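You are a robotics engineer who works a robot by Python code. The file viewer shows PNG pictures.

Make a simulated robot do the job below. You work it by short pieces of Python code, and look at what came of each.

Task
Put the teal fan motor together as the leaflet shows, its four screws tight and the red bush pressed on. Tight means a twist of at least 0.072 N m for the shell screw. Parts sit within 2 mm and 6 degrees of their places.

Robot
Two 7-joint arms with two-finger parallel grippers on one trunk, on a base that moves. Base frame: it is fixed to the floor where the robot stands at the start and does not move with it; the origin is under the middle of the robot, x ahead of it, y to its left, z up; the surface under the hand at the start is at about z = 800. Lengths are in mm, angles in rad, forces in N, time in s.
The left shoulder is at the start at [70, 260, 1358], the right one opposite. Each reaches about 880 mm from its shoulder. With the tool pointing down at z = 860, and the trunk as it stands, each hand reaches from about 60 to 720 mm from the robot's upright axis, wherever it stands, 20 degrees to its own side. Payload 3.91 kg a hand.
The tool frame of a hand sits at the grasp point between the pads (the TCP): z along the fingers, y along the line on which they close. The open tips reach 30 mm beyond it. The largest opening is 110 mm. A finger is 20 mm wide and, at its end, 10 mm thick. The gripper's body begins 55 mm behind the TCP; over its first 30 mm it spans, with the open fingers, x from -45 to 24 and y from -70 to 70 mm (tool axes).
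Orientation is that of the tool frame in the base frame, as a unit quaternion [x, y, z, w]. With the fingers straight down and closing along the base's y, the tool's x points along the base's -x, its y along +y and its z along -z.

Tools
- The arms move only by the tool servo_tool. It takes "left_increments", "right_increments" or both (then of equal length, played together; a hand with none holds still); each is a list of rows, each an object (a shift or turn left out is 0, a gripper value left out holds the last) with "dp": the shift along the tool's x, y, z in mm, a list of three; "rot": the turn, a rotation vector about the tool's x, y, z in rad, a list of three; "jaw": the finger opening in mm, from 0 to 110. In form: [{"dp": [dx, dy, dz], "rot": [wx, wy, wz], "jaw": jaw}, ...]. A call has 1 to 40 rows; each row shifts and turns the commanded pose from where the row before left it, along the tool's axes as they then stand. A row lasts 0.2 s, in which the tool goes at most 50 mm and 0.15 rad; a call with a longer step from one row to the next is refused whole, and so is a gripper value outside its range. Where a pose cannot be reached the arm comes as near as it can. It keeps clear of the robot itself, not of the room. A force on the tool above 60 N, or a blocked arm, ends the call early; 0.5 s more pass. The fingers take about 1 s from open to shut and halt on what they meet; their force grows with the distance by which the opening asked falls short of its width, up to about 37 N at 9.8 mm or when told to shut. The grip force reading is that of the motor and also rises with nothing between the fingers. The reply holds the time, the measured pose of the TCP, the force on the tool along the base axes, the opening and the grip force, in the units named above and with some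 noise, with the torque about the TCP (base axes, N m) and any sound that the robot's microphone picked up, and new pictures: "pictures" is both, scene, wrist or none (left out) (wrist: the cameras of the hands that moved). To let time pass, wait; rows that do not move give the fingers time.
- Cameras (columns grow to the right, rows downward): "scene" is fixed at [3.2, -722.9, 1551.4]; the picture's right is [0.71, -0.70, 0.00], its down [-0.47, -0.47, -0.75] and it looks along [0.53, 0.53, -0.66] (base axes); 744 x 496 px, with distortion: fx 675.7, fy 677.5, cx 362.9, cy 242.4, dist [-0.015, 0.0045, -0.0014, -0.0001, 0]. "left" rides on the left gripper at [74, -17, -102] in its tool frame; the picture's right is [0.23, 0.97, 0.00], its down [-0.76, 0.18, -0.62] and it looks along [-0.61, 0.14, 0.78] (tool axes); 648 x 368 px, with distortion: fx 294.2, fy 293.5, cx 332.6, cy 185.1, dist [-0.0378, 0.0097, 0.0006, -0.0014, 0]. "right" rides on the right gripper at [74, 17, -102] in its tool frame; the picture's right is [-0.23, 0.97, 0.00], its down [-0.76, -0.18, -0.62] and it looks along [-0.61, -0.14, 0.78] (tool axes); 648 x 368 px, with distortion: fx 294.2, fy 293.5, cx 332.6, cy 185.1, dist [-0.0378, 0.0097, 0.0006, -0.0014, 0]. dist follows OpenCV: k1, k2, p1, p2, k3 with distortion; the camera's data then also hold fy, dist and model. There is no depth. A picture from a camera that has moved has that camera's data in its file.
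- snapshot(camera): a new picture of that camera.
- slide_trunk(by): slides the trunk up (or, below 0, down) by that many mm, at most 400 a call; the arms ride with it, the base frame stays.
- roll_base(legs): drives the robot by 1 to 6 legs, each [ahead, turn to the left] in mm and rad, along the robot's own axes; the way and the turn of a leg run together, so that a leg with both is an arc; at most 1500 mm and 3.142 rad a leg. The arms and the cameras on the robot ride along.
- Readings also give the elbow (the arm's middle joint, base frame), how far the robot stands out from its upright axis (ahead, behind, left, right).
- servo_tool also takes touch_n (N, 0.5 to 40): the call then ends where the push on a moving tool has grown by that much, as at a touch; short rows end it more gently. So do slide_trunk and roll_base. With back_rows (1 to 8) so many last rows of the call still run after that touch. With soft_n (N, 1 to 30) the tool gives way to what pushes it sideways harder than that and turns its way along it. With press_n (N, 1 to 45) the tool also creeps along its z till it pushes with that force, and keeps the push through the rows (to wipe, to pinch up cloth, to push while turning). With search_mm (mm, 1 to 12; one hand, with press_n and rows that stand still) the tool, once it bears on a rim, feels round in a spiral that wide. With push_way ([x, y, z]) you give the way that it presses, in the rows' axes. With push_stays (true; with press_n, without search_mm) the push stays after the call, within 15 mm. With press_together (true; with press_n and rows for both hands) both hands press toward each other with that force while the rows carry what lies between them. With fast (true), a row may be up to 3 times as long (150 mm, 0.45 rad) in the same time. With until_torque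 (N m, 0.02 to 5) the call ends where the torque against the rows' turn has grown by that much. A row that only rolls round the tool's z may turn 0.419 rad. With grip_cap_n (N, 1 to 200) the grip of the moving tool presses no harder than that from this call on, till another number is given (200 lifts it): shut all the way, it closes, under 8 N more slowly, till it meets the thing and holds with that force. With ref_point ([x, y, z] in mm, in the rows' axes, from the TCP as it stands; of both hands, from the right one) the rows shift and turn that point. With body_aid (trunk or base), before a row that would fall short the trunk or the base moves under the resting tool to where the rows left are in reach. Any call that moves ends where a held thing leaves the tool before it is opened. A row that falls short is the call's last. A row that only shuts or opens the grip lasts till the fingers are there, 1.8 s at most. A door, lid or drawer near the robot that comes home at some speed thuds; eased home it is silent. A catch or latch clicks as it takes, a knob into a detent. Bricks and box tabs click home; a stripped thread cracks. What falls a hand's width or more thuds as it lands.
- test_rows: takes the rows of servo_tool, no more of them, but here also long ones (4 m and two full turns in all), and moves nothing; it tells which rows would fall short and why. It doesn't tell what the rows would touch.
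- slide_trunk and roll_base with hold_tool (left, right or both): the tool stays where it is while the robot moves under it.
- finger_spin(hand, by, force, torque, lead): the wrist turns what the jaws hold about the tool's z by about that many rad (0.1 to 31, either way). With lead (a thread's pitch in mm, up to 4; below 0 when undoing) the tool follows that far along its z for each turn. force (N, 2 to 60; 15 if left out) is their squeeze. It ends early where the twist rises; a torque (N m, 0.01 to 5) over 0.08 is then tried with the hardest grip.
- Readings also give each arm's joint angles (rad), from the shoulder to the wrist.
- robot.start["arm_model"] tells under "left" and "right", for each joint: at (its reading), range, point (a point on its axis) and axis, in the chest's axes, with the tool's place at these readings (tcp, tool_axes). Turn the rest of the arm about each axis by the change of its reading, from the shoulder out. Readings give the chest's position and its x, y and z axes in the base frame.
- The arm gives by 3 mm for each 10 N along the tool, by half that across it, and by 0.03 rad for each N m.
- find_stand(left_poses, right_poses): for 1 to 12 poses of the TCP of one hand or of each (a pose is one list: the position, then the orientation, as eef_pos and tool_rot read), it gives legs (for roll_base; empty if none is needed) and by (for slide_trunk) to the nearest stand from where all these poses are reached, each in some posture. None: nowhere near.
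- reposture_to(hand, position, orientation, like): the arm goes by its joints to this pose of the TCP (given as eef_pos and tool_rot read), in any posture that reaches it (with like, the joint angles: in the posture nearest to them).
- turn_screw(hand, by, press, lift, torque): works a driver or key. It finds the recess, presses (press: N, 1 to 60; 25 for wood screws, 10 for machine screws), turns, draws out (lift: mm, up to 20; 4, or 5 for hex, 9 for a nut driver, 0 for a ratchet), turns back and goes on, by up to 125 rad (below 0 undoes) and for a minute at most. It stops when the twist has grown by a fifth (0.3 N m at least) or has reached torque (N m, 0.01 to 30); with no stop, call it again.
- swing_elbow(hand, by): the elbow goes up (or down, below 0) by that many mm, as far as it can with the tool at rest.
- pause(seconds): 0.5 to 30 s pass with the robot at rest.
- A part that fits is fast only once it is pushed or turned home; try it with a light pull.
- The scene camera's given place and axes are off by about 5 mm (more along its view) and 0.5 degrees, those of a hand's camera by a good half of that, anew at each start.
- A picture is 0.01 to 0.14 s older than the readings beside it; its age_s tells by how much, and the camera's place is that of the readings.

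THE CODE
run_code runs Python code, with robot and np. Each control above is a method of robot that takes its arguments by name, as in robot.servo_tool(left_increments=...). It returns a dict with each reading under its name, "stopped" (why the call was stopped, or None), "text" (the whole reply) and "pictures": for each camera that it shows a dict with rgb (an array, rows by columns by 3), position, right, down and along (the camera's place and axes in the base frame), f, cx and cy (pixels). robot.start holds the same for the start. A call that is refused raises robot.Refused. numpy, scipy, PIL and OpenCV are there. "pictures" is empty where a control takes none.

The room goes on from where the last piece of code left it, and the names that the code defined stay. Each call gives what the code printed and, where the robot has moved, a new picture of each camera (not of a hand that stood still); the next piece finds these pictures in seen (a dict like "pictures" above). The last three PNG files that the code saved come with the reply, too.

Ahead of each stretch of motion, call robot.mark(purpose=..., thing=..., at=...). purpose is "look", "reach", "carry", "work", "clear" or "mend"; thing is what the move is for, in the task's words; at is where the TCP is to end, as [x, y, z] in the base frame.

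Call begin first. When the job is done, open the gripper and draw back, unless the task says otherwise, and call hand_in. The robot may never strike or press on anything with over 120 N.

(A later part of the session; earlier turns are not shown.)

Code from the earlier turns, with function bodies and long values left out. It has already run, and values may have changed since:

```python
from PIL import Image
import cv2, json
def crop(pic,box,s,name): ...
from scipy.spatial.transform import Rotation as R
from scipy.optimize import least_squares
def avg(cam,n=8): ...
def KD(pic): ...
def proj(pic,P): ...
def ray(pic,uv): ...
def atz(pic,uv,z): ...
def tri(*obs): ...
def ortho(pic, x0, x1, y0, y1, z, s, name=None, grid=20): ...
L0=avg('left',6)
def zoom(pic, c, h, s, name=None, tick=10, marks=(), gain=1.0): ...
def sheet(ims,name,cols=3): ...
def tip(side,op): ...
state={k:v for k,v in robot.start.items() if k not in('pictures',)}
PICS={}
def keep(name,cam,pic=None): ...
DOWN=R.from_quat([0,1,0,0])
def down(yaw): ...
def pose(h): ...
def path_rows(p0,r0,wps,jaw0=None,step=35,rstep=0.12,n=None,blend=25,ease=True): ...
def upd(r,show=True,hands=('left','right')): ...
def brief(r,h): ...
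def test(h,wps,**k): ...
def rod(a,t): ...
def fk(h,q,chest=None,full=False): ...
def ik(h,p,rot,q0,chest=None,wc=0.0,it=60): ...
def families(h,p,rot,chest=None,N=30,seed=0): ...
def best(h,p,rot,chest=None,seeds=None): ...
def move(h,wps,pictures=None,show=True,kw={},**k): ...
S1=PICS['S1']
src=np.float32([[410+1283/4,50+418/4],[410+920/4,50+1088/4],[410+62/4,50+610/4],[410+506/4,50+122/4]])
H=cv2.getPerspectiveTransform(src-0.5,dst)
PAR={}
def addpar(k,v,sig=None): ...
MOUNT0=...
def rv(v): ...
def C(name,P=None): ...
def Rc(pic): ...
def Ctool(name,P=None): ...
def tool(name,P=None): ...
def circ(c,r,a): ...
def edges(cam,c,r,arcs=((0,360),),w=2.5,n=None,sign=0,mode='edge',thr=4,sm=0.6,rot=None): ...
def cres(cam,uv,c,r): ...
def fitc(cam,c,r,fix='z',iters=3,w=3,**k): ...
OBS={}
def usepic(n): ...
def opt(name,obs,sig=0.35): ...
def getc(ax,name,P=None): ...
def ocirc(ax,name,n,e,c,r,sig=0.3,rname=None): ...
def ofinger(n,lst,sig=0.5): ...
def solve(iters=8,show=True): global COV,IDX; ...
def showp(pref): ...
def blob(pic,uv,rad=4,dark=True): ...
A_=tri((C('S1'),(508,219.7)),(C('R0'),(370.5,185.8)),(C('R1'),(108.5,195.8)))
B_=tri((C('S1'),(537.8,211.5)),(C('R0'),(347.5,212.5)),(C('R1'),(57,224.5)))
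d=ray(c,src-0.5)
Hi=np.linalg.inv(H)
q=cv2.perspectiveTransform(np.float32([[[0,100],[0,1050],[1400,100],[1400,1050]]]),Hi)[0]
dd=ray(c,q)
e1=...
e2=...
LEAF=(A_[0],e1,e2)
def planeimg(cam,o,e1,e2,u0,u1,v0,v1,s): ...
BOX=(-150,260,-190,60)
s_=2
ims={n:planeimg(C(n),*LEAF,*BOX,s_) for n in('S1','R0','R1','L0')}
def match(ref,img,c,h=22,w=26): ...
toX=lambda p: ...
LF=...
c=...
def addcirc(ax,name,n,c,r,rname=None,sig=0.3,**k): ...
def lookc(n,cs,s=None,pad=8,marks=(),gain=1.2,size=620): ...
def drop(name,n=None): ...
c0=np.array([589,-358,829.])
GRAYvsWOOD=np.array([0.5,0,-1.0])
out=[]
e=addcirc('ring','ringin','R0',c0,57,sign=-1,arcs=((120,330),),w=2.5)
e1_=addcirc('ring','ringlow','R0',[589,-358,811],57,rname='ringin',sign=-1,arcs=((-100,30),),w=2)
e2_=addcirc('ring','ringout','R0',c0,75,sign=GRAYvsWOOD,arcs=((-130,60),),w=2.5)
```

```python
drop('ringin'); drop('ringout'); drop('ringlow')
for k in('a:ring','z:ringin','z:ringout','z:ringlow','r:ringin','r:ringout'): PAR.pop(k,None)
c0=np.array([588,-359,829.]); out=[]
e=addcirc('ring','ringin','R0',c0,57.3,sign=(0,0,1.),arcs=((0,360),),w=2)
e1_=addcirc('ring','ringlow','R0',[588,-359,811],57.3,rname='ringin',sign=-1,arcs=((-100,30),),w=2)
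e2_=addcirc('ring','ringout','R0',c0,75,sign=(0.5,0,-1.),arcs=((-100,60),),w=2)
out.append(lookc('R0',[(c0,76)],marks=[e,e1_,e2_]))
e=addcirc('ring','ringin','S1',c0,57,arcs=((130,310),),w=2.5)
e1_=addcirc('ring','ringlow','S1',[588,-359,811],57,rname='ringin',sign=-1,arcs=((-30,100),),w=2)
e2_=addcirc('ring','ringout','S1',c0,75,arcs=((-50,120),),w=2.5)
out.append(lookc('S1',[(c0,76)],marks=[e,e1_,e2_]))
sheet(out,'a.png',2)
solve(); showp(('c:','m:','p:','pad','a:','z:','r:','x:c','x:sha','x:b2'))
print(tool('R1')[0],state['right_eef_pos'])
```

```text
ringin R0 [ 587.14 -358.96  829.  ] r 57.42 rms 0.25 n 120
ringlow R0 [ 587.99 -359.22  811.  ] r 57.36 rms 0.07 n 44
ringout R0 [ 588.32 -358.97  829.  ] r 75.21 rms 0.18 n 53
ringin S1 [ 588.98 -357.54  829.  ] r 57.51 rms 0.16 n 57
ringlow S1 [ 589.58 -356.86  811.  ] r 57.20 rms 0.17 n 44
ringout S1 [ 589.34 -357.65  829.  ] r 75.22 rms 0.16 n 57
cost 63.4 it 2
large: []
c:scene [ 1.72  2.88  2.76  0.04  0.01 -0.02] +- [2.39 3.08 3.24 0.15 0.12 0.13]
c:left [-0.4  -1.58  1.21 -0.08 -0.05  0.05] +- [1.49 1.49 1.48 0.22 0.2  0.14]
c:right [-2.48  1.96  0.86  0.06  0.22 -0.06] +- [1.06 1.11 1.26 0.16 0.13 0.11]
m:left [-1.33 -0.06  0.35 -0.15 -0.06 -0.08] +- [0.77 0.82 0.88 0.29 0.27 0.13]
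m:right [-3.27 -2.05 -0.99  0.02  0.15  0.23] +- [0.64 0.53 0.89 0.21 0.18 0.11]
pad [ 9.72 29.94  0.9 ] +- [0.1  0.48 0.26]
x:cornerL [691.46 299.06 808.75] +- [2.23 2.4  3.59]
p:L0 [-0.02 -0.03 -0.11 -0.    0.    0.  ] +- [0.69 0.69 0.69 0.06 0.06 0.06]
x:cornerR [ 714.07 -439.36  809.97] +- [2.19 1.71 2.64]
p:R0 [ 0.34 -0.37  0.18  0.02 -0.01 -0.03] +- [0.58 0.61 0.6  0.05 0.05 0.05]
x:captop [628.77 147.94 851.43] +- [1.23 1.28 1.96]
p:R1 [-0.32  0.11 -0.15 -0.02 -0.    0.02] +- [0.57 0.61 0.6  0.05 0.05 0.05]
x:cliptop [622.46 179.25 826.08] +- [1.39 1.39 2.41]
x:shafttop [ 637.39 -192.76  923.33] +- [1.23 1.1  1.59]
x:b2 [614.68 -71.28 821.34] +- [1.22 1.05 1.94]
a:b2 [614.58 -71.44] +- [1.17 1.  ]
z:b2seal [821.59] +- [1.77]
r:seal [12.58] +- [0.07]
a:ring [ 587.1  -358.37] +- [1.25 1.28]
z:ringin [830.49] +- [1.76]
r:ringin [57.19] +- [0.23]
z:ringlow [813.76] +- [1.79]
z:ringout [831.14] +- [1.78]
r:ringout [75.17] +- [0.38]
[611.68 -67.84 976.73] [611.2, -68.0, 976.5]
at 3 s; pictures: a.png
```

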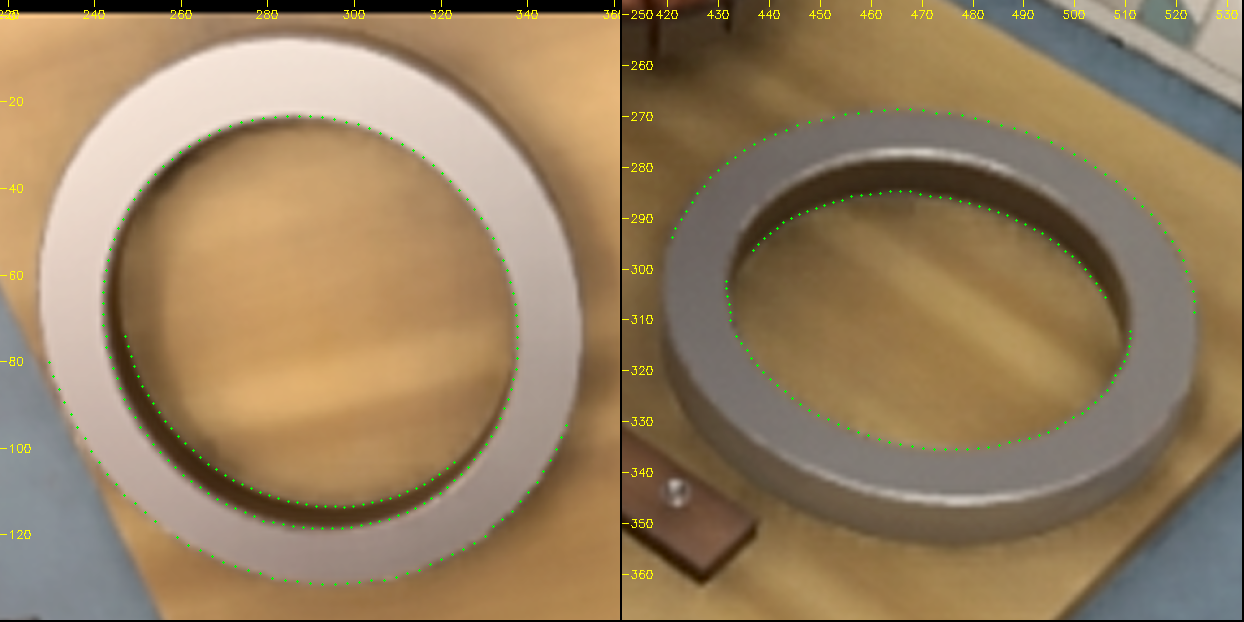

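```python
c=C('S1')
pb=atz(c,[(229.8,296.6),(323.3,294.8)],811); print(pb)
for z in(856,860,864): print(z,atz(c,[(225.6,273.7),(322,271.7),(323.5,211.3),(236.5,212.8)],z).round(1).tolist())
hs=[blob(S1,u,3) for u in[(280.6,204.8),(332.8,238.5),(272.9,279.1),(220.9,240.8)]]
for z in(860,864,868): X=atz(c,hs,z); print(z,X.mean(0),np.linalg.norm(X-X.mean(0),axis=1))
Z=864; X=atz(c,hs,Z).mean(0); out=[]
cc,r,e,rms=fitc(c,X,95,arcs=((-50,120),)); print('outer',cc,r,rms); out.append(e)
cc,r,e,rms=fitc(c,X,76,sign=1,arcs=((-40,130),)); print('inner',cc,r,rms); out.append(e)
for nm,z0,r0,k in[('step',855,76,dict(sign=-1,arcs=((-10,100),))),('step in',855,68,dict(sign=1,arcs=((-10,100),),w=1.5)),('floor',835,50,dict(sign=1,arcs=((15,70),))),('seat top',845,20,dict(mode='ridge',sign=(1,0,0),thr=1)),('seat foot',838,21.5,dict(sign=(-1,0,0),arcs=((170,280),),thr=1,w=2))]:
    # initial height from a scan
    bestv=None
    for z in np.arange(z0-8,z0+8,2.):
        try: cc,r,e,rms=fitc(c,[X[0],X[1],z],r0,fix='xy',**k)
        except Exception: continue
        if len(e)>5 and(bestv is None or len(e)/(rms+.2)>bestv[0]): bestv=(len(e)/(rms+.2),cc,r,e,rms)
    print(nm,bestv[1],bestv[2],bestv[4]); out.append(bestv[3])
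sheet([zoom(S1,(278,250),(70,55),8,marks=out,gain=1.4)],'a.png',1)
```

```text
[[ 358.54  -81.37  811.  ]
 [ 461.17 -177.65  811.  ]]
856 [[360.2, -78.7, 856.0], [463.4, -175.0, 856.0], [559.5, -72.5, 856.0], [456.7, 23.9, 856.0]]
860 [[358.2, -82.4, 860.0], [460.8, -178.1, 860.0], [556.3, -76.2, 860.0], [454.1, 19.6, 860.0]]
864 [[356.1, -86.2, 864.0], [458.1, -181.3, 864.0], [553.1, -80.0, 864.0], [451.5, 15.3, 864.0]]
860 [458.86 -76.89 860.  ] [86.15 85.97 86.08 85.98]
864 [456.21 -80.65 864.  ] [85.65 85.47 85.58 85.48]
868 [453.57 -84.42 868.  ] [85.14 84.97 85.08 84.98]
outer [456.35 -80.82 864.  ] 93.19411041393978 0.13770394564022606
inner [456.24 -80.78 864.  ] 75.92856064548013 0.06612043141844712
step [456.21 -80.65 852.4 ] 76.44200140634469 0.10259413612894701
step in [456.21 -80.65 853.02] 68.18627089847517 0.12283169156380315
floor [456.21 -80.65 835.98] 50.00724366863611 0.06079410185072134
seat top [456.21 -80.65 844.68] 20.08808287938312 0.13647968263240368
seat foot [456.21 -80.65 844.14] 21.793896956029847 0.05090706893486271
at 3 s; pictures: a.png
```

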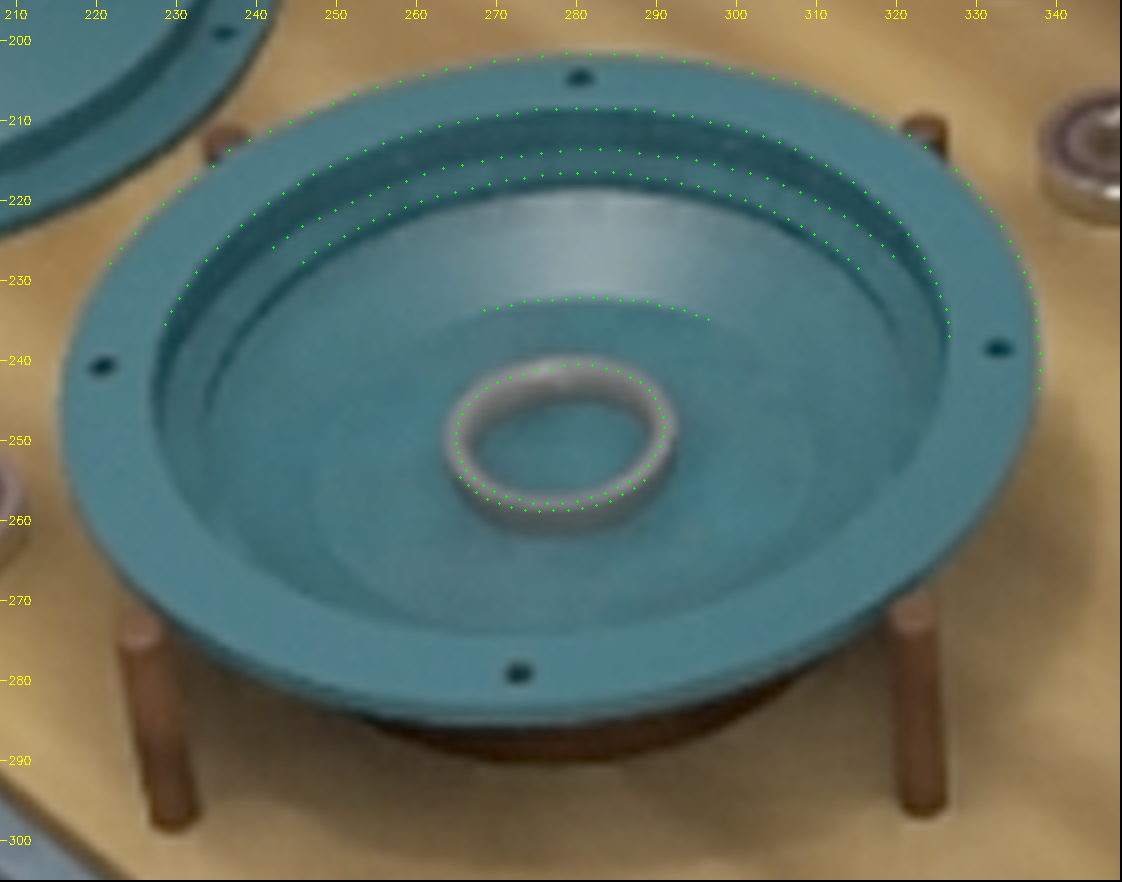

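```python
cnt={'left':1,'right':2,'scene':2}
def snap(*cams):
    ns=[]
    for cam in cams:
        n=cam[0].upper()+str(cnt[cam]); cnt[cam]+=1; keep(n,cam); usepic(n); ns.append(n)
    print('pics',ns); return ns[0] if len(ns)==1 else ns
robot.mark(purpose='reach',thing='first bearing',at=[614.5,-71.5,846.5])
move('right',[((614.3,-71.5,868),down(20),50)])
n=snap('right')
print(tool(n)[0])
e=addcirc('b2','b2seal',n,getc('b2','b2seal')[0],12.6,rname='seal',mode='ridge',sign=-1,w=4,thr=1.0)
solve(); showp(('c:r','m:r','p:','a:b2','z:b2','r:seal')); print(tool(n)[0])
sheet([lookc(n,[(PAR['x:b2'],30)],marks=[e],size=900)],'a.png',1)
```

```text
t=4.1 right [615.2 -70.3 868.1] rpy [-0.13 -0.09 20.39] F [-0.5, -0.5, -0.2] M [0.01, 0.02, 0.0] open 50.0 grip 0.0 stop: None
   > right joints allow a turn about the tool's z of: [1.222, -5.411]
pics ['R2']
[614.74 -69.89 868.03]
Traceback (most recent call last):
  File "code18", line 12, in <module>
    e=addcirc('b2','b2seal',n,getc('b2','b2seal')[0],12.6,rname='seal',mode='ridge',sign=-1,w=4,thr=1.0)
                              ~~~~^^^^^^^^^^^^^^^
  File "code12", line 89, in getc
    P=P or PAR; return np.r_[P['a:'+ax],P['z:'+name]],P['r:'+name][0]
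                                                      ~^^^^^^^^^^^
KeyError: 'r:b2seal'
at 4 s; pictures: scene, right
```

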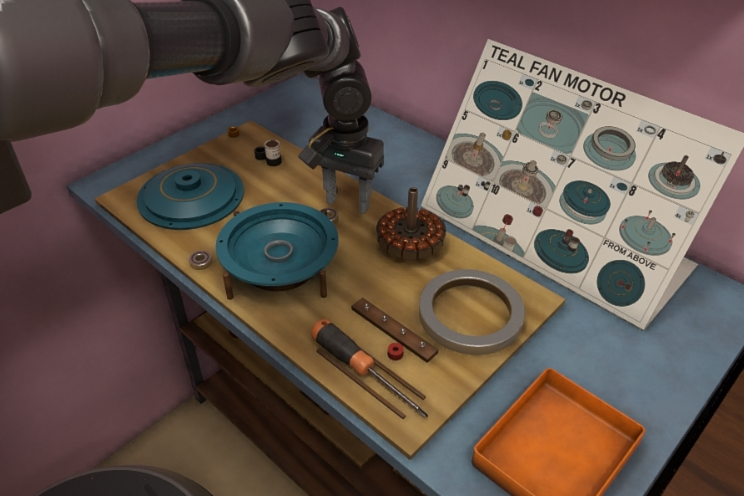

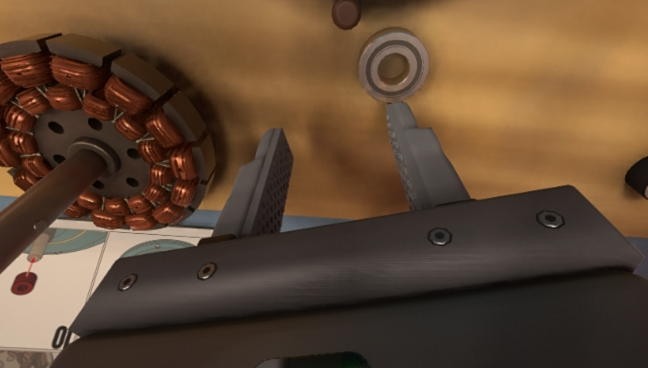

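```python
print(state['text'])
snap('scene')
X=atz(C('R2'),(393.5,68),821.6); print(X)
cc,r,e,rms=fitc(C('R2'),X,12.58,fix='r',mode='ridge',sign=-1,w=4,thr=1.0); print(cc,r,rms)
d=np.abs(PICS['S2']['rgb'].astype(float)/PICS['S2']['rgb'][300:].mean()-S1['rgb']/S1['rgb'][300:].mean()).sum(2)
Image.fromarray(np.clip(d*200,0,255).astype(np.uint8)).resize((1488,992)).save('a.png')
sheet([zoom(PICS['S2'],(345,205),45,7),zoom(S1,(345,205),45,7),zoom(PICS['R2'],(380,60),63,5,marks=[e])],'b.png',3)
```

```text
time_s: 4.1
left_eef_pos: [617.9, 213.7, 1097.4]
left_tool_rot: [0.0, 1.0, 0.0, 0.001]
left_force: [-0.6, -0.3, 0.5]
left_moment: [0.0, -0.02, -0.03]
left_opening: 109.7
left_grasp_force: 0.1
left_joint angles: [1.941, -0.41, 2.409, 1.37, 0.955, 0.461, -2.532]
left_elbow: [410.6, 128.2, 1464.2]
right_eef_pos: [615.2, -70.3, 868.1]
right_tool_rot: [-0.177, 0.984, -0.001, 0.001]
right_force: [-0.5, -0.5, -0.2]
right_moment: [0.01, 0.02, 0.0]
right_opening: 50.0
right_grasp_force: 0.0
right_joint angles: [1.304, -0.182, -2.243, 0.559, -0.984, 0.344, 2.154]
right_elbow: [419.6, -167.3, 1241.6]
right joints allow a turn about the tool's z of: [1.222, -5.411]
trunk travel left (down, up): [-868.0, 72.0]
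robot x, y, heading: [-1.0, 1.3, -0.0]
stands out: [671.0, 284.0, 335.0, 326.0]
chest position: [0.3, -0.1, 1356.9]
chest axes: [[1.0, 0.0, -0.0002], [0.0, 1.0, -0.0003], [0.0002, 0.0003, 1.0]]
pics ['S2']
[584.19 -45.25 821.6 ]
[583.7  -45.88 822.37] 12.58 0.4226408850759067
at 4 s; pictures: a.png, b.png
```

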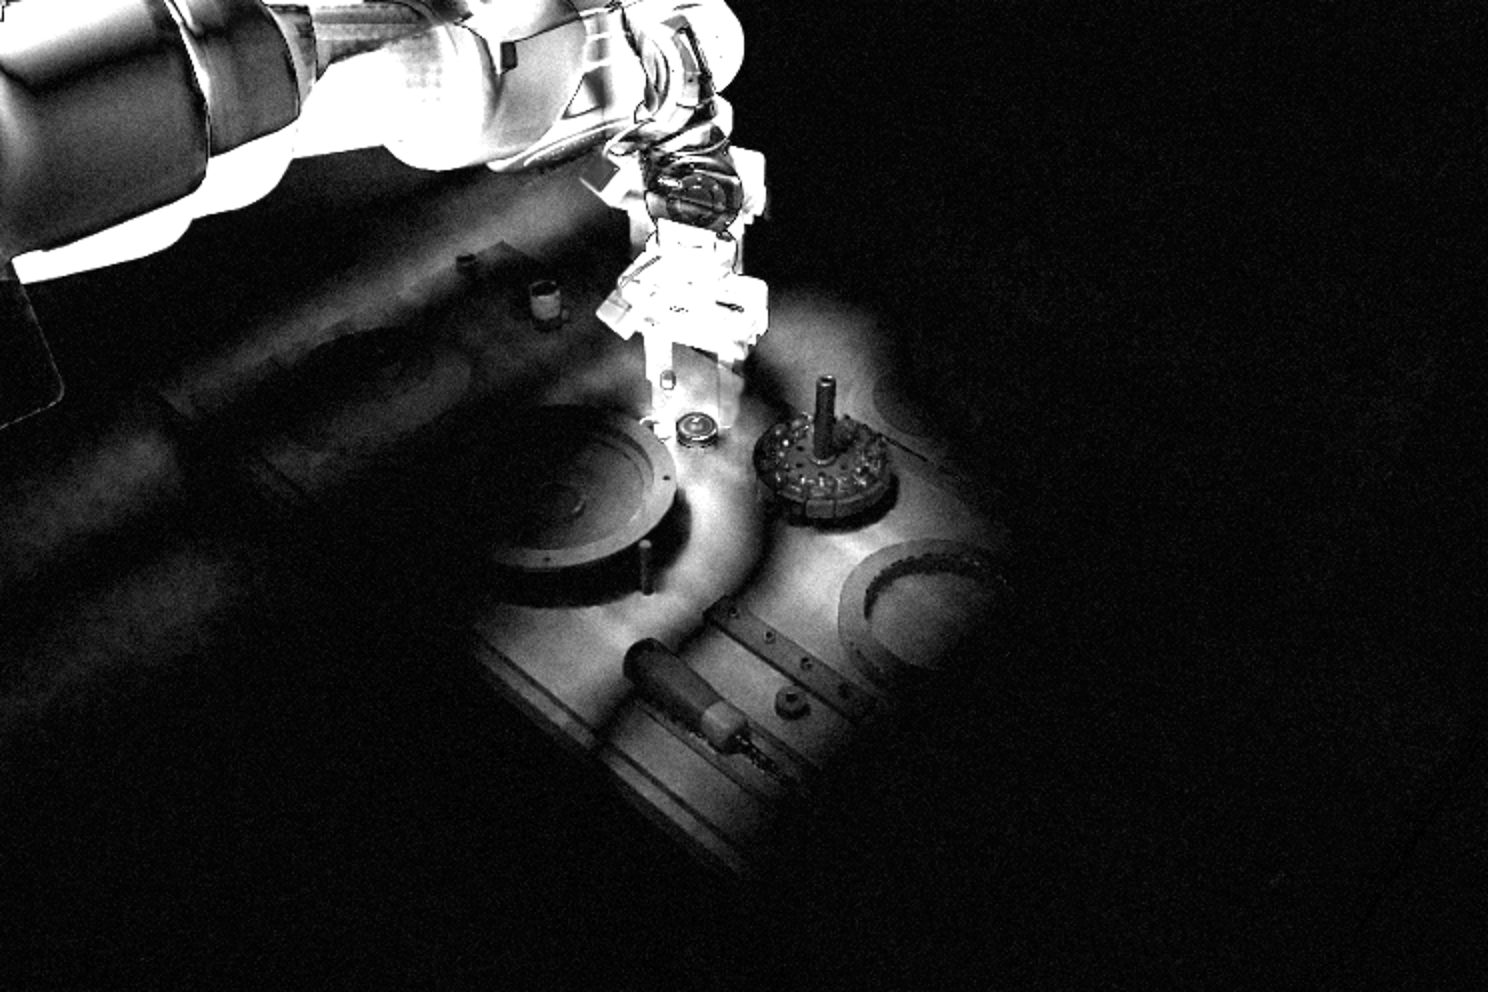

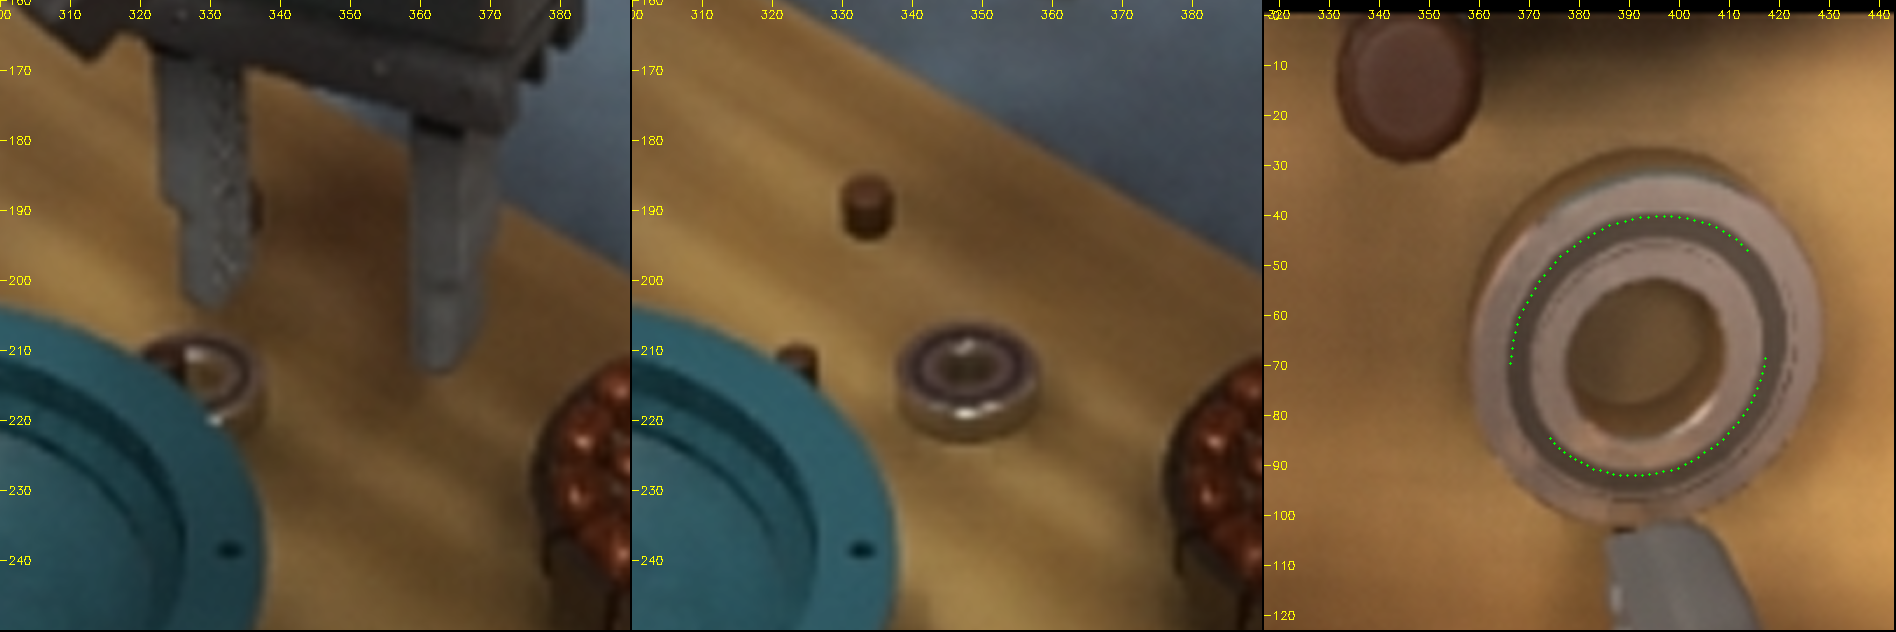

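```python
def addblobs(n,names,rad_mm=3.6,sig=0.35):
    cam=C(n)
    for k in names:
        X=PAR['x:'+k]; uv=proj(cam,X); rad=max(3,rad_mm*1.5*cam['f']/((X-cam['position'])@cam['along']))
        b=blob(PICS[n],uv,rad); print(k,uv,b)
        if np.linalg.norm(b-uv)<4: opt(k,{n:b},sig)
addblobs('R2',['sh0','sh1','sh2'])
out=[]
for n in('R1',):
    c0=np.r_[PAR['a:b2'],PAR['z:b2seal']]
    e=addcirc('b2','b2top',n,c0,11.4,rname='sealin',sign=1,w=1.5); e1_=addcirc('b2','b2top',n,c0,7.7,rname='bore',sign=-1,w=1.5) if False else e
c0=np.array([585,-45,821.6])
e=addcirc('b2n','b2ntop','R2',c0,11.4,rname='sealin',sign=1,w=3)
c2,r2,e2_,rms=fitc(C('R2'),c0,13.8,sign=-1,w=2.5); print(c2,r2,rms)
c3,r3,e3_,rms=fitc(C('R2'),c0,7.8,sign=(0,0,-1.),w=2.5); print(c3,r3,rms)
c4,r4,e4_,rms=fitc(C('R2'),c0,17.5,sign=(0,0,1.),w=2.5,arcs=((-70,70),),thr=2); print(c4,r4,rms)
def osame(k1,k2,d=0,sig=0.1): OBS['same',k1+k2]=(lambda P:(P[k1]-P[k2]-d)/sig,[k1,k2])
osame('z:b2ntop','z:b2top'); osame('z:b2seal','z:b2top',0,0.3)
solve(); showp(('c:r','m:r','p:','a:b2','z:b2','r:seal')); print(tool('R2')[0])
sheet([zoom(PICS['R2'],(393,66),45,9,marks=[e,e2_,e3_,e4_])],'b.png',1)
```

```text
sh0 [130.47 151.52] [133.27 152.77]
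sh1 [ 92.17 121.63] [ 94.49 123.14]
sh2 [ 52.44 125.02] [ 55.09 126.86]
Traceback (most recent call last):
  File "code12", line 69, in <lambda>
    s=least_squares(lambda x:cres(cam,e,*un(x)),x0,loss='soft_l1',f_scale=0.2)
                             ~~~~^^^^^^^^^^^^^^
  File "code12", line 58, in cres
    X=atz(cam,uv,c[2]); a=np.arctan2(X[:,1]-c[1],X[:,0]-c[0])
  File "code2", line 33, in atz
    d=ray(pic,uv); t=(z-pic['position'][2])/d[...,2]
  File "code2", line 28, in ray
    xy=cv2.undistortPoints(np.array(uv,float).reshape(-1,1,2),K,D).reshape(-1,2)
       ~~~~~~~~~~~~~~~~~~~^^^^^^^^^^^^^^^^^^^^^^^^^^^^^^^^^^^^^^^^
cv2.error: OpenCV(4.12.0) /io/opencv/modules/calib3d/src/undistort.dispatch.cpp:347: error: (-215:Assertion failed) CV_IS_MAT(_src) && CV_IS_MAT(_dst) && (_src->rows == 1 || _src->cols == 1) && (_dst->rows == 1 || _dst->cols == 1) && _src->cols + _src->rows - 1 == _dst->rows + _dst->cols - 1 && (CV_MAT_TYPE(_src->type) == CV_32FC2 || CV_MAT_TYPE(_src->type) == CV_64FC2) && (CV_MAT_TYPE(_dst->type) == CV_32FC2 || CV_MAT_TYPE(_dst->type) == CV_64FC2) in function 'cvUndistortPointsInternal'
at 4 s; pictures: none, as the robot has not moved
```

```python
def coarse(cam,c,r,sign,arcs=((0,360),),span=3,dr=(0,),mode='edge'):
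    img=cv2.GaussianBlur(cam['rgb'].astype(np.float32),(0,0),0.8)
    c=np.array(c,float); mmpx=np.linalg.norm(c-cam['position'])/cam['f']
    a=np.concatenate([np.radians(np.arange(a0,a1,6)) for a0,a1 in arcs]); st=max(mmpx*0.7,span/10)
    g=np.arange(-span,span+1e-6,st); D=np.stack(np.meshgrid(g,g,[0]),-1).reshape(-1,1,3); bestv=(-1e9,)
    def smp(rr):
        uv=proj(cam,circ(c,rr,a)[None]+D).astype(np.float32); return cv2.remap(img,uv[...,0],uv[...,1],cv2.INTER_LINEAR,borderMode=cv2.BORDER_REPLICATE)
    for d in dr:
        if mode=='edge': df=smp(r+d-mmpx)-smp(r+d+mmpx)
        else: k=max(1.5*mmpx,1.5); df=2*smp(r+d)-smp(r+d-k)-smp(r+d+k)
        v=np.linalg.norm(df,axis=-1) if (np.isscalar(sign) and sign==0) else (df.sum(-1)*sign if np.isscalar(sign) else df@np.array(sign,float))
        if mode=='edge' and not(np.isscalar(sign) and sign==0): v=-v
        v=np.clip(v,-40,60).mean(1); i=v.argmax()
        if v[i]>bestv[0]: bestv=(v[i],c+D[i,0],r+d)
    return bestv[1],bestv[2]
def fit(cam,c,r,sign=0,arcs=((0,360),),span=3,dr=(0,),mode='edge',fix='z',label='',**k):
    c1,r1=coarse(cam,c,r,sign,arcs,span,dr,mode)
    c2,r2,e,rms=fitc(cam,c1,r1,fix=fix,w=1.8,sign=sign,arcs=arcs,mode=mode,**k)
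    if label is not None: print(label,c2,'r %.2f rms %.2f n %d'%(r2,rms,len(e)))
    return c2,r2,e
def addc(ax,name,n,c,r,rname=None,sig=0.3,**k):
    c2,r2,e=fit(C(n),c,r,label=name+' '+n,**k); ocirc(ax,name,n,e,c2,r2,rname=rname,sig=sig); return e
print([k for k in OBS if k[0].startswith('b2')])
drop('b2top'); drop('b2ntop')
for k in('z:b2top','r:sealin','a:b2n','z:b2ntop'): PAR.pop(k,None)
solve()
c0=np.array([584.5,-45,821.6]); ms=[]
for nm,r,sg,k in[('sealin',11.4,-1,{}),('sealout',13.8,1,{}),('bore',7.8,1,{})]:
    e1_=addc('b2','b2top','R1',np.r_[PAR['a:b2'],821.6],r,rname=nm,sign=sg,span=1,dr=(-.4,0,.4)) if nm=='bore' else None
    ms.append(addc('b2n','b2ntop','R2',c0,r,rname=nm,sign=sg,dr=(-.4,0,.4)))
    OBS['b2n'+nm,'R2']=OBS.pop(('b2ntop','R2'))
c4,r4,e4_=fit(C('R2'),c0,17.5,sign=(0.5,0,-1.),thr=2,label='outer')
sheet([zoom(PICS['R2'],(393,66),45,9,marks=ms+[e4_])],'b.png',1)
def osame(k1,k2,d=0,sig=0.1): OBS['same',k1+k2]=(lambda P:(P[k1]-P[k2]-d)/sig,[k1,k2])
osame('z:b2ntop','z:b2top'); osame('z:b2seal','z:b2top',0,0.3)
solve(); showp(('c:r','m:r','p:','a:b2','z:b2','r:')); print(tool('R2')[0])
```

```text
[('b2', 'S0'), ('b2', 'R0'), ('b2', 'R1'), ('b2seal', 'R0'), ('b2seal', 'R1'), ('b2seal', 'S1')]
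cost 67.3 it 2
large: []
b2ntop R2 [584.26 -45.86 821.6 ] r 11.45 rms 0.12 n 97
b2ntop R2 [584.23 -45.87 821.6 ] r 13.74 rms 0.16 n 114
b2top R1 [615.14 -71.18 821.6 ] r 7.89 rms 0.16 n 39
b2ntop R2 [584.42 -45.9  821.6 ] r 7.91 rms 0.17 n 67
outer [584.31 -45.93 821.6 ] r 17.26 rms 0.36 n 111
cost 85.8 it 1
large: []
c:right [-2.68  1.74  0.79  0.15  0.18 -0.06] +- [0.91 0.97 1.16 0.14 0.12 0.1 ]
m:right [-2.91 -2.01 -0.83  0.17  0.14  0.19] +- [0.59 0.48 0.88 0.18 0.16 0.1 ]
p:L0 [-0.02 -0.02 -0.1  -0.    0.    0.  ] +- [0.69 0.69 0.69 0.06 0.06 0.06]
p:R0 [ 0.44 -0.27  0.16  0.02 -0.01 -0.03] +- [0.56 0.59 0.58 0.05 0.05 0.05]
p:R1 [-0.09  0.42 -0.12 -0.02 -0.01  0.03] +- [0.48 0.5  0.52 0.05 0.05 0.05]
a:b2 [615.19 -71.15] +- [1.02 0.84]
z:b2seal [821.38] +- [1.52]
r:seal [12.6] +- [0.07]
r:ringin [57.28] +- [0.2]
r:ringout [75.24] +- [0.35]
p:R2 [-0.29 -0.44 -0.02 -0.01  0.01 -0.  ] +- [0.53 0.55 0.57 0.06 0.06 0.06]
a:b2n [584.39 -45.86] +- [0.95 0.95]
z:b2ntop [821.47] +- [1.54]
r:sealin [11.46] +- [0.09]
r:sealout [13.76] +- [0.1]
z:b2top [821.46] +- [1.54]
r:bore [7.9] +- [0.06]
[614.5  -70.45 868.02]
at 4 s; pictures: b.png
```

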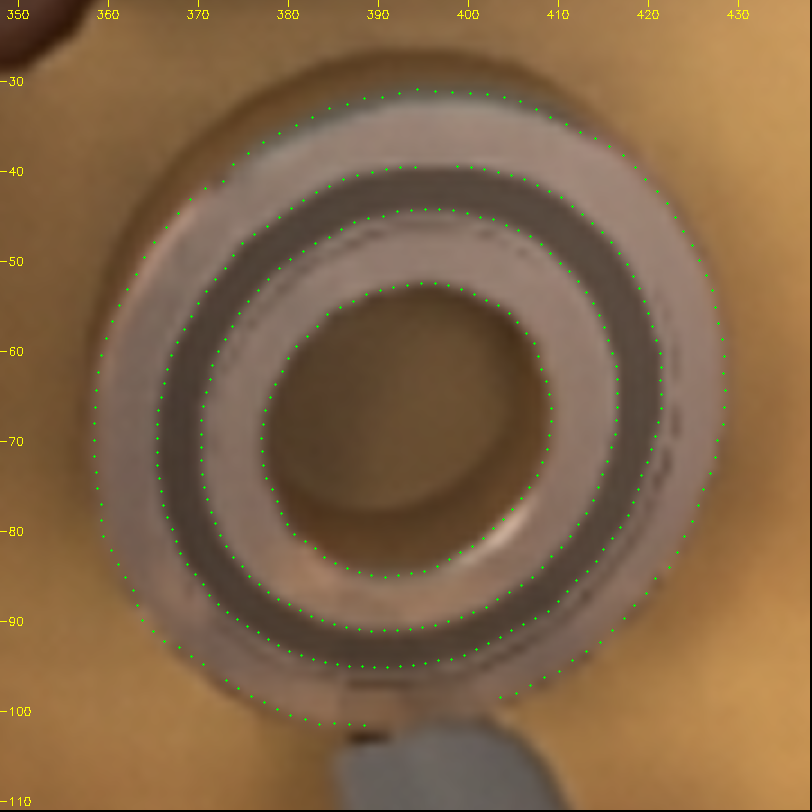

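```python
def here(h):
    """camera-derived tool pose (free snapshot, not stored)"""
    keep('_'+h,h); p,Rt=tool('_'+h); return p,R.from_matrix(Rt)
def go(h,wps,show=True,kw={},start=None,**k):
    p,q=start or here(h); rows=path_rows(p,q,wps,**k)
    a={h+'_increments':rows}; a.update(kw)
    r=robot.servo_tool(**a)
    if show: brief(r,h)
    else: upd(r,False)
    p,q=here(h); tgt=np.array(wps[-1][0],float)
    print('   cam-tool',p,'rpy',(q*DOWN.inv()).as_euler('xyz',degrees=True),'err',p-tgt)
    return r
def jaw(h,j,n=1,**kw):
    r=robot.servo_tool(**{h+'_increments':[{'jaw':float(j)}]*n},**kw); return brief(r,h)
robot.mark(purpose='reach',thing='first bearing',at=[584.4,-45.9,846.5])
go('right',[((584.4,-45.9,862),down(20),50),((584.4,-45.9,846.5),down(20),50)],step=14,blend=8)
n=snap('right')
def bearing(cam,c0,fix='z',arcs=((0,360),),span=3,label='bearing'):
    c1,r1=coarse(cam,c0,12.6,-1,arcs,span,mode='ridge')
    for w in(2,1.3):
        ea=edges(cam,c1,11.46,arcs,w=w,sign=-1); eb=edges(cam,c1,13.76,arcs,w=w,sign=1)
        un=(lambda x:np.array([x[0],x[1],c0[2]])) if fix=='z' else (lambda x:np.array(x))
        s=least_squares(lambda x:np.r_[cres(cam,ea,un(x),11.46),cres(cam,eb,un(x),13.76)],c1[:2] if fix=='z' else c1,loss='soft_l1',f_scale=0.2); c1=un(s.x)
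    print(label,c1,'rms %.2f'%np.sqrt(np.mean(s.fun**2)),len(s.fun)); return c1,np.vstack([ea,eb])
cb,e=bearing(C(n),np.array([584.4,-45.9,821.5]),fix=None)
p,Rt=tool(n); print('in tool',Rt.T@(cb-p))
sheet([lookc(n,[(cb,35)],marks=[e],size=900)],'a.png',1)
```

```text
t=5.9 right [585.9 -47.3 853.6] rpy [ 0.72  0.11 20.15] F [-0.9, -0.7, 13.2] M [0.33, 0.2, 0.03] open 49.9 grip 0.1 stop: None
   > right joints allow a turn about the tool's z of: [2.967, -5.585]
   cam-tool [584.6  -48.88 852.2 ] rpy [ 0.75  0.01 20.12] err [ 0.2  -2.98  5.7 ]
pics ['R3']
bearing [584.28 -44.97 827.26] rms 0.51 17
in tool [-1.05  3.45 24.99]
at 6 s; pictures: scene, right, a.png
```

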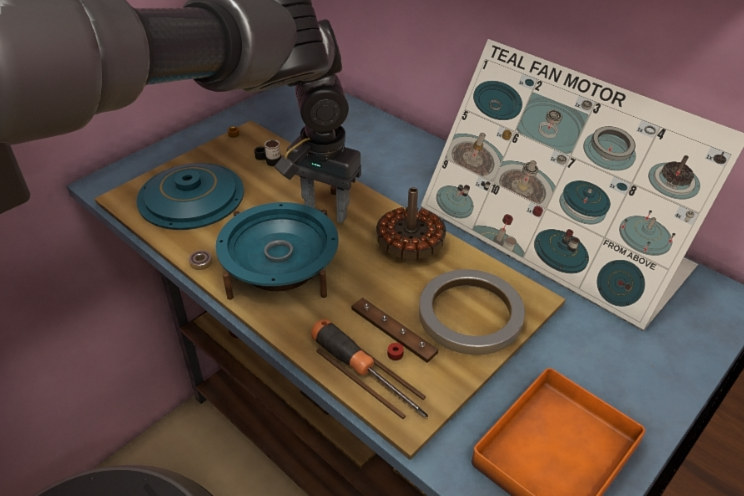

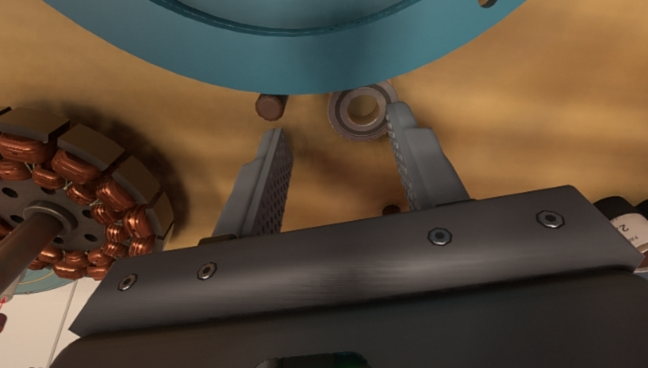

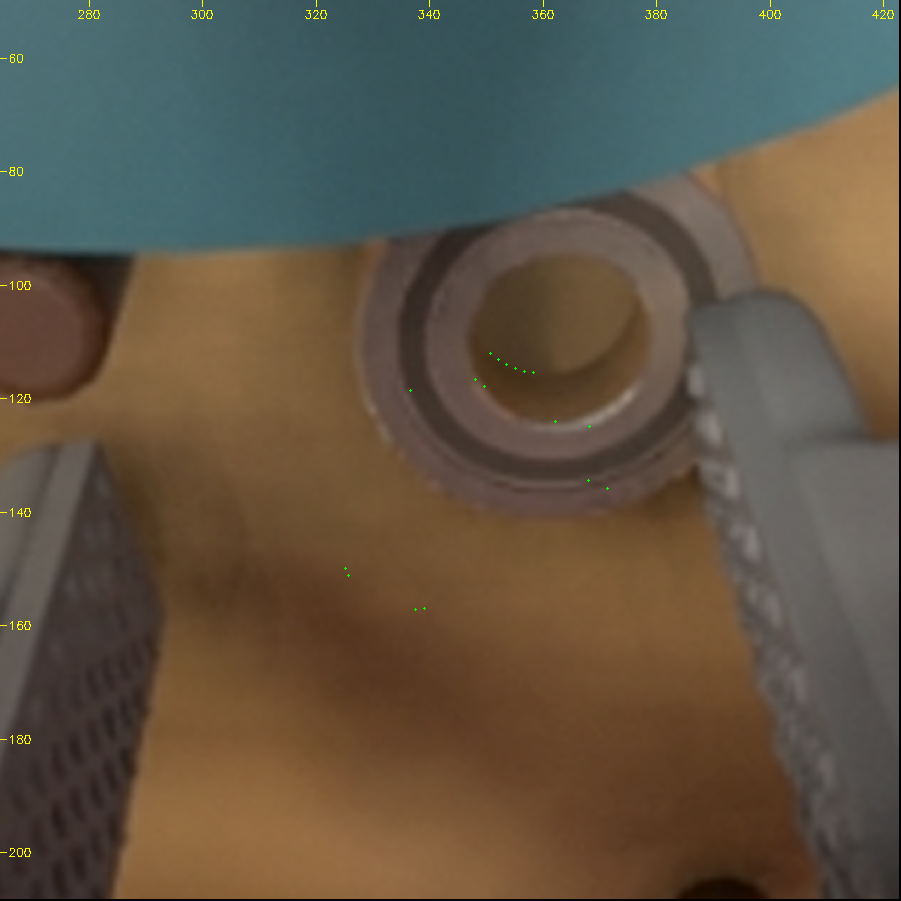

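```python
X=atz(C('R3'),(363,110),821.5); print(X)
cb,e=bearing(C('R3'),X,fix='z',arcs=((-90,75),(225,270)))
cb2,e=bearing(C('R3'),cb,fix=None,arcs=((-90,75),(225,270)))
robot.mark(purpose='mend',thing='first bearing, which slid away',at=[cb[0],cb[1],858])
p,q=here('right')
go('right',[((p[0],p[1],860),down(20),52),((cb[0],cb[1],860),down(20),52)],step=10,blend=4)
n=snap('right')
cb3,e=bearing(C(n),cb,fix='z',arcs=((-100,100),))
sheet([lookc(n,[(cb,35)],marks=[e],size=900)],'a.png',1)
```

```text
[570.9  -37.24 821.5 ]
bearing [570.62 -37.35 821.5 ] rms 0.21 120
bearing [571.19 -37.23 820.42] rms 0.17 120
t=7.3 right [572.2 -36.  853.2] rpy [-0.68  0.12 20.04] F [-0.3, 0.4, 0.0] M [-0.01, 0.02, 0.02] open 51.6 grip 0.1 stop: None
   > right joints allow a turn about the tool's z of: [2.793, -5.585]
   cam-tool [571.63 -36.43 853.96] rpy [-0.59  0.14 19.96] err [ 1.    0.91 -6.04]
pics ['R4']
bearing [571.37 -36.33 821.5 ] rms 0.15 108
at 7 s; pictures: scene, right, a.png
```

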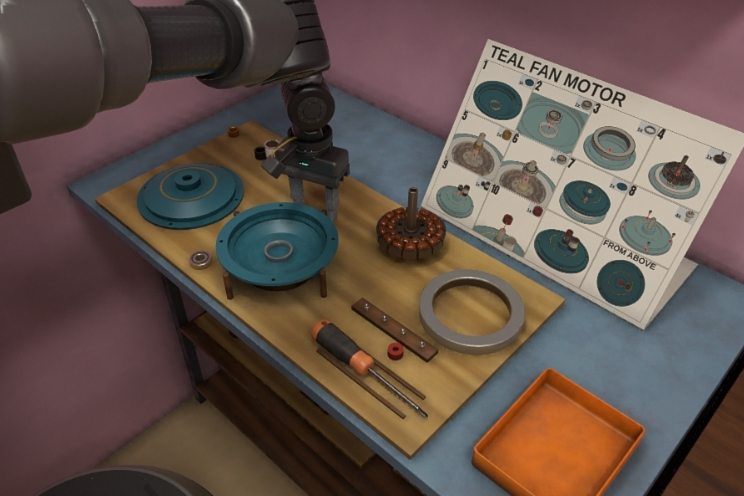

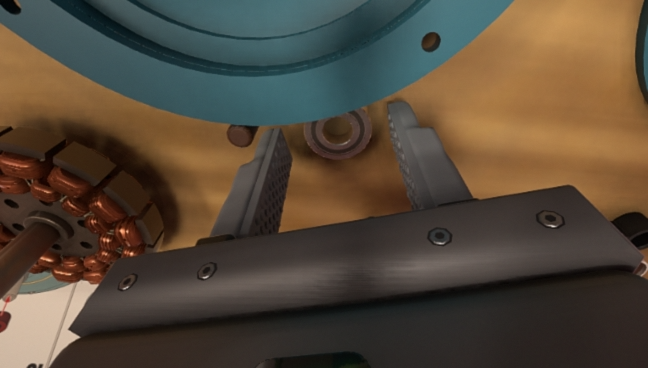

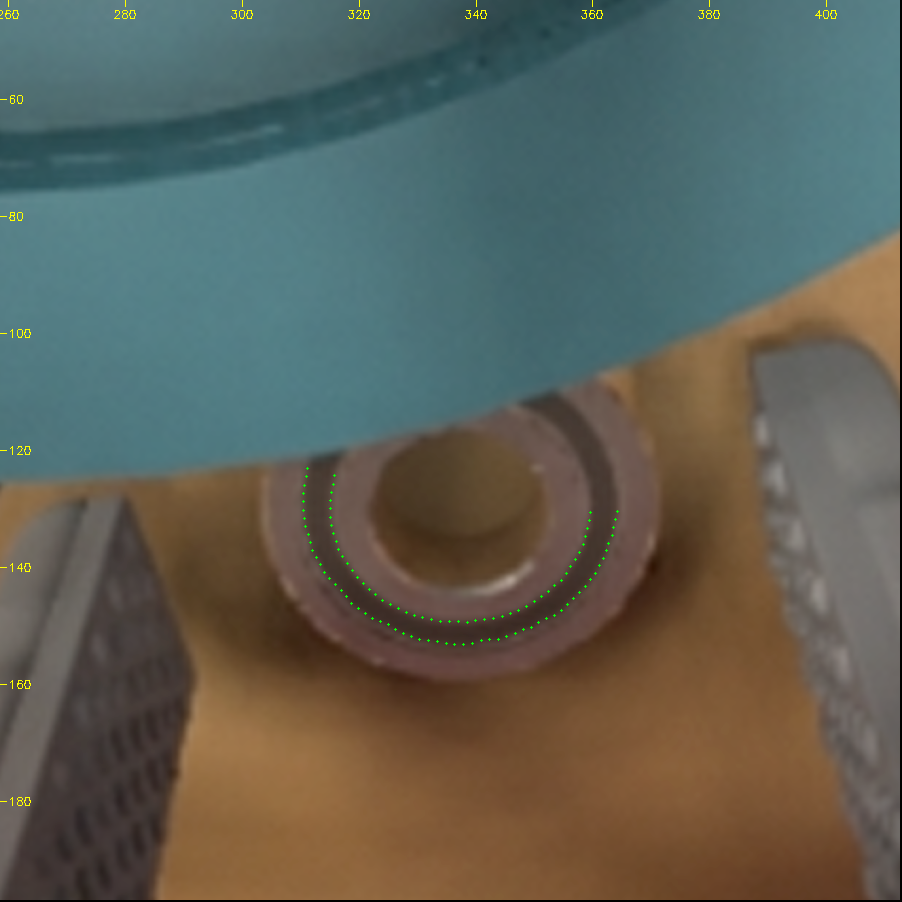

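```python
q=robot.snapshot(camera='left')['pictures']['left']; print('left cam now',q['position'],q['along'].tolist(),'start',L0['position'],L0['along'].tolist())
robot.mark(purpose='reach',thing='first bearing',at=[571.4,-36.3,846.3])
p,q=here('right')
rows=path_rows(p,q,[((571.4,-36.4,846.3),down(20),46)],n=2)+[{'jaw':0}]
r=robot.servo_tool(right_increments=rows); brief(r,'right')
n=snap('right'); p,Rt=tool(n); print(p)
cb,e=bearing(C(n),np.array([571.4,-36.3,821.5]),fix=None,arcs=((-45,85),))
print('in tool',Rt.T@(cb-p))
sheet([lookc(n,[(cb,35)],marks=[e],size=900)],'a.png',1)
```

```text
left cam now [ 545.   197.2 1200.2] [0.6061, 0.1411, -0.7827] start [ 544.8  196.9 1201.4] [0.6077, 0.1416, -0.7813]
t=8.7 right [571.6 -36.5 846.7] rpy [-0.25 -0.07 20.04] F [0.2, 0.8, 1.8] M [0.0, 0.01, -0.04] open 33.5 grip 37.1 stop: None
   > right joints allow a turn about the tool's z of: [2.793, -5.585]
pics ['R5']
[571.29 -36.59 846.35]
bearing [572.96 -36.2  820.82] rms 0.15 70
in tool [-1.64 -0.18 25.54]
at 9 s; pictures: scene, right, a.png
```

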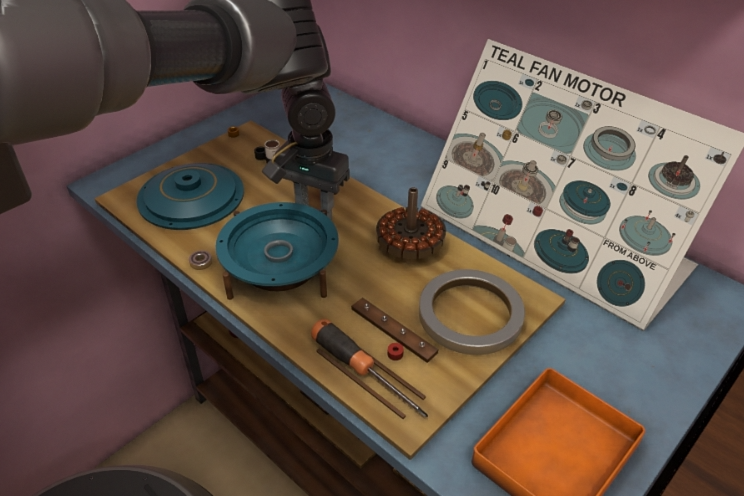

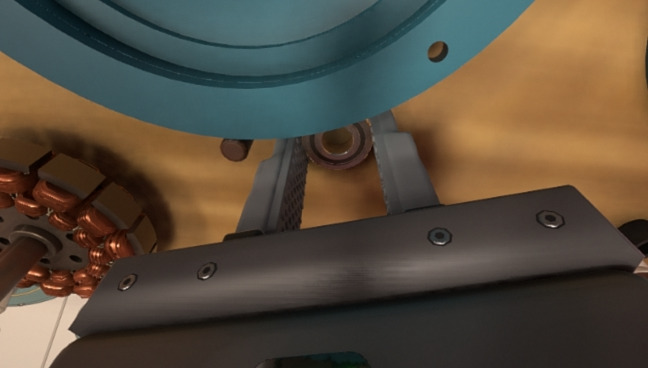

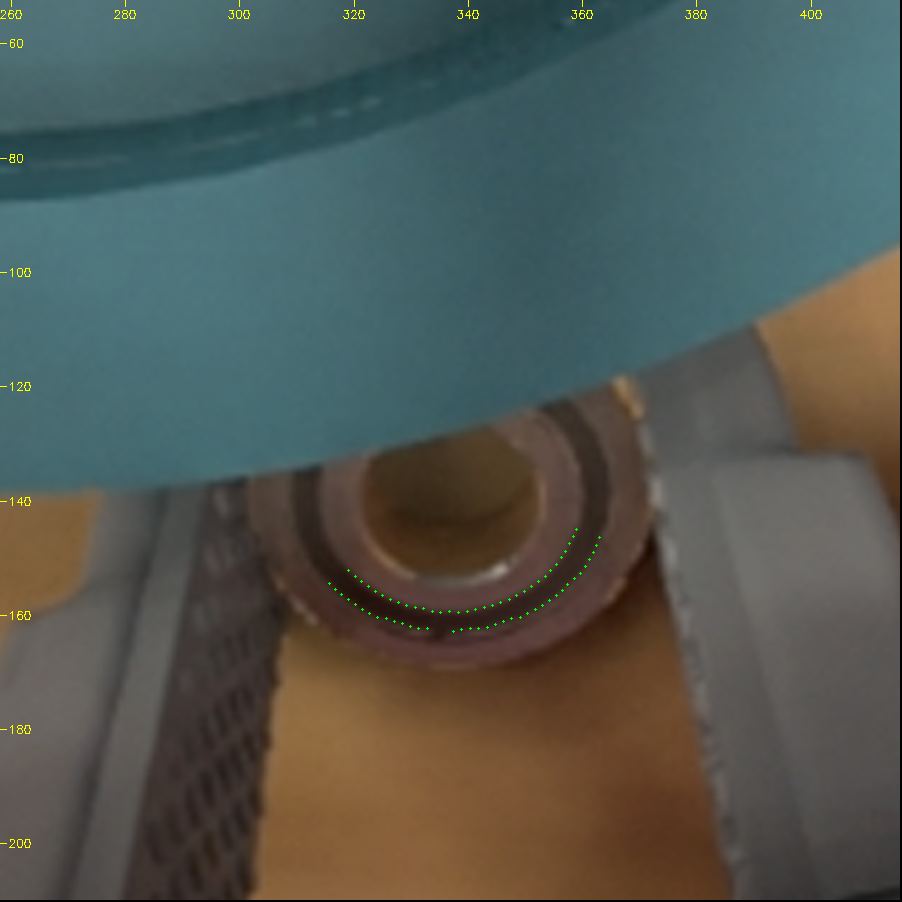

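```python
robot.mark(purpose='carry',thing='first bearing to its seat in the lower shell',at=[456.5,-80.3,888])
go('right',[((571.5,-36.5,925),down(25)),((457,-80,925),down(45)),((456.3,-80.4,888),down(45))],step=30,start=pose('right'),blend=20)
n,s=snap('right','scene')
for k in PICS:
    if k[0]=='R':
        pc=PICS[k]; st=pc['st']; Rt=R.from_quat(st['right_tool_rot']); 
        f=fk('right',st['right_joint angles'],st['chest position'])[0]
        print(k,Rt.inv().apply(pc['position']-st['right_eef_pos']),np.degrees((R.from_matrix(Rc(pc))*Rt*R.from_matrix(MOUNT0['right'][1]).inv()).as_rotvec()),'fk-read',f-st['right_eef_pos'])
```

```text
t=11.2 right [453.6 -80.4 885.3] rpy [ 0.19 -0.45 44.92] F [-0.8, -0.4, -0.8] M [-0.02, 0.0, 0.03] open 33.5 grip 36.9 stop: None
   > right joints allow a turn about the tool's z of: [0.873, -5.411]
   cam-tool [454.81 -81.78 885.02] rpy [ 0.32 -0.38 44.87] err [-1.49 -1.38 -2.98]
pics ['R6', 'S3']
R0 [  72.5   19.7 -102.6] [-0.09 -0.01  0.27] fk-read [0.41 2.51 1.14]
R1 [  71.44   17.64 -102.81] [-0.02 -0.05  0.14] fk-read [ 0.92 -0.35 -0.24]
R2 [  72.72   18.65 -102.16] [0.13 0.04 0.08] fk-read [-0.16  0.2   0.8 ]
R3 [  74.22   16.92 -100.86] [ 0.1  -0.07  0.2 ] fk-read [-0.43  0.54 -1.45]
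R4 [  72.92   17.74 -103.16] [-0.02 -0.05  0.14] fk-read [-1.09  0.44  1.99]
R5 [  72.76   17.73 -101.97] [ 0.05 -0.18  0.13] fk-read [-1.07  1.15  0.3 ]
R6 [  72.27   16.   -102.22] [-0.09 -0.1   0.14] fk-read [0.44 0.19 1.65]
at 11 s; pictures: scene, right
```

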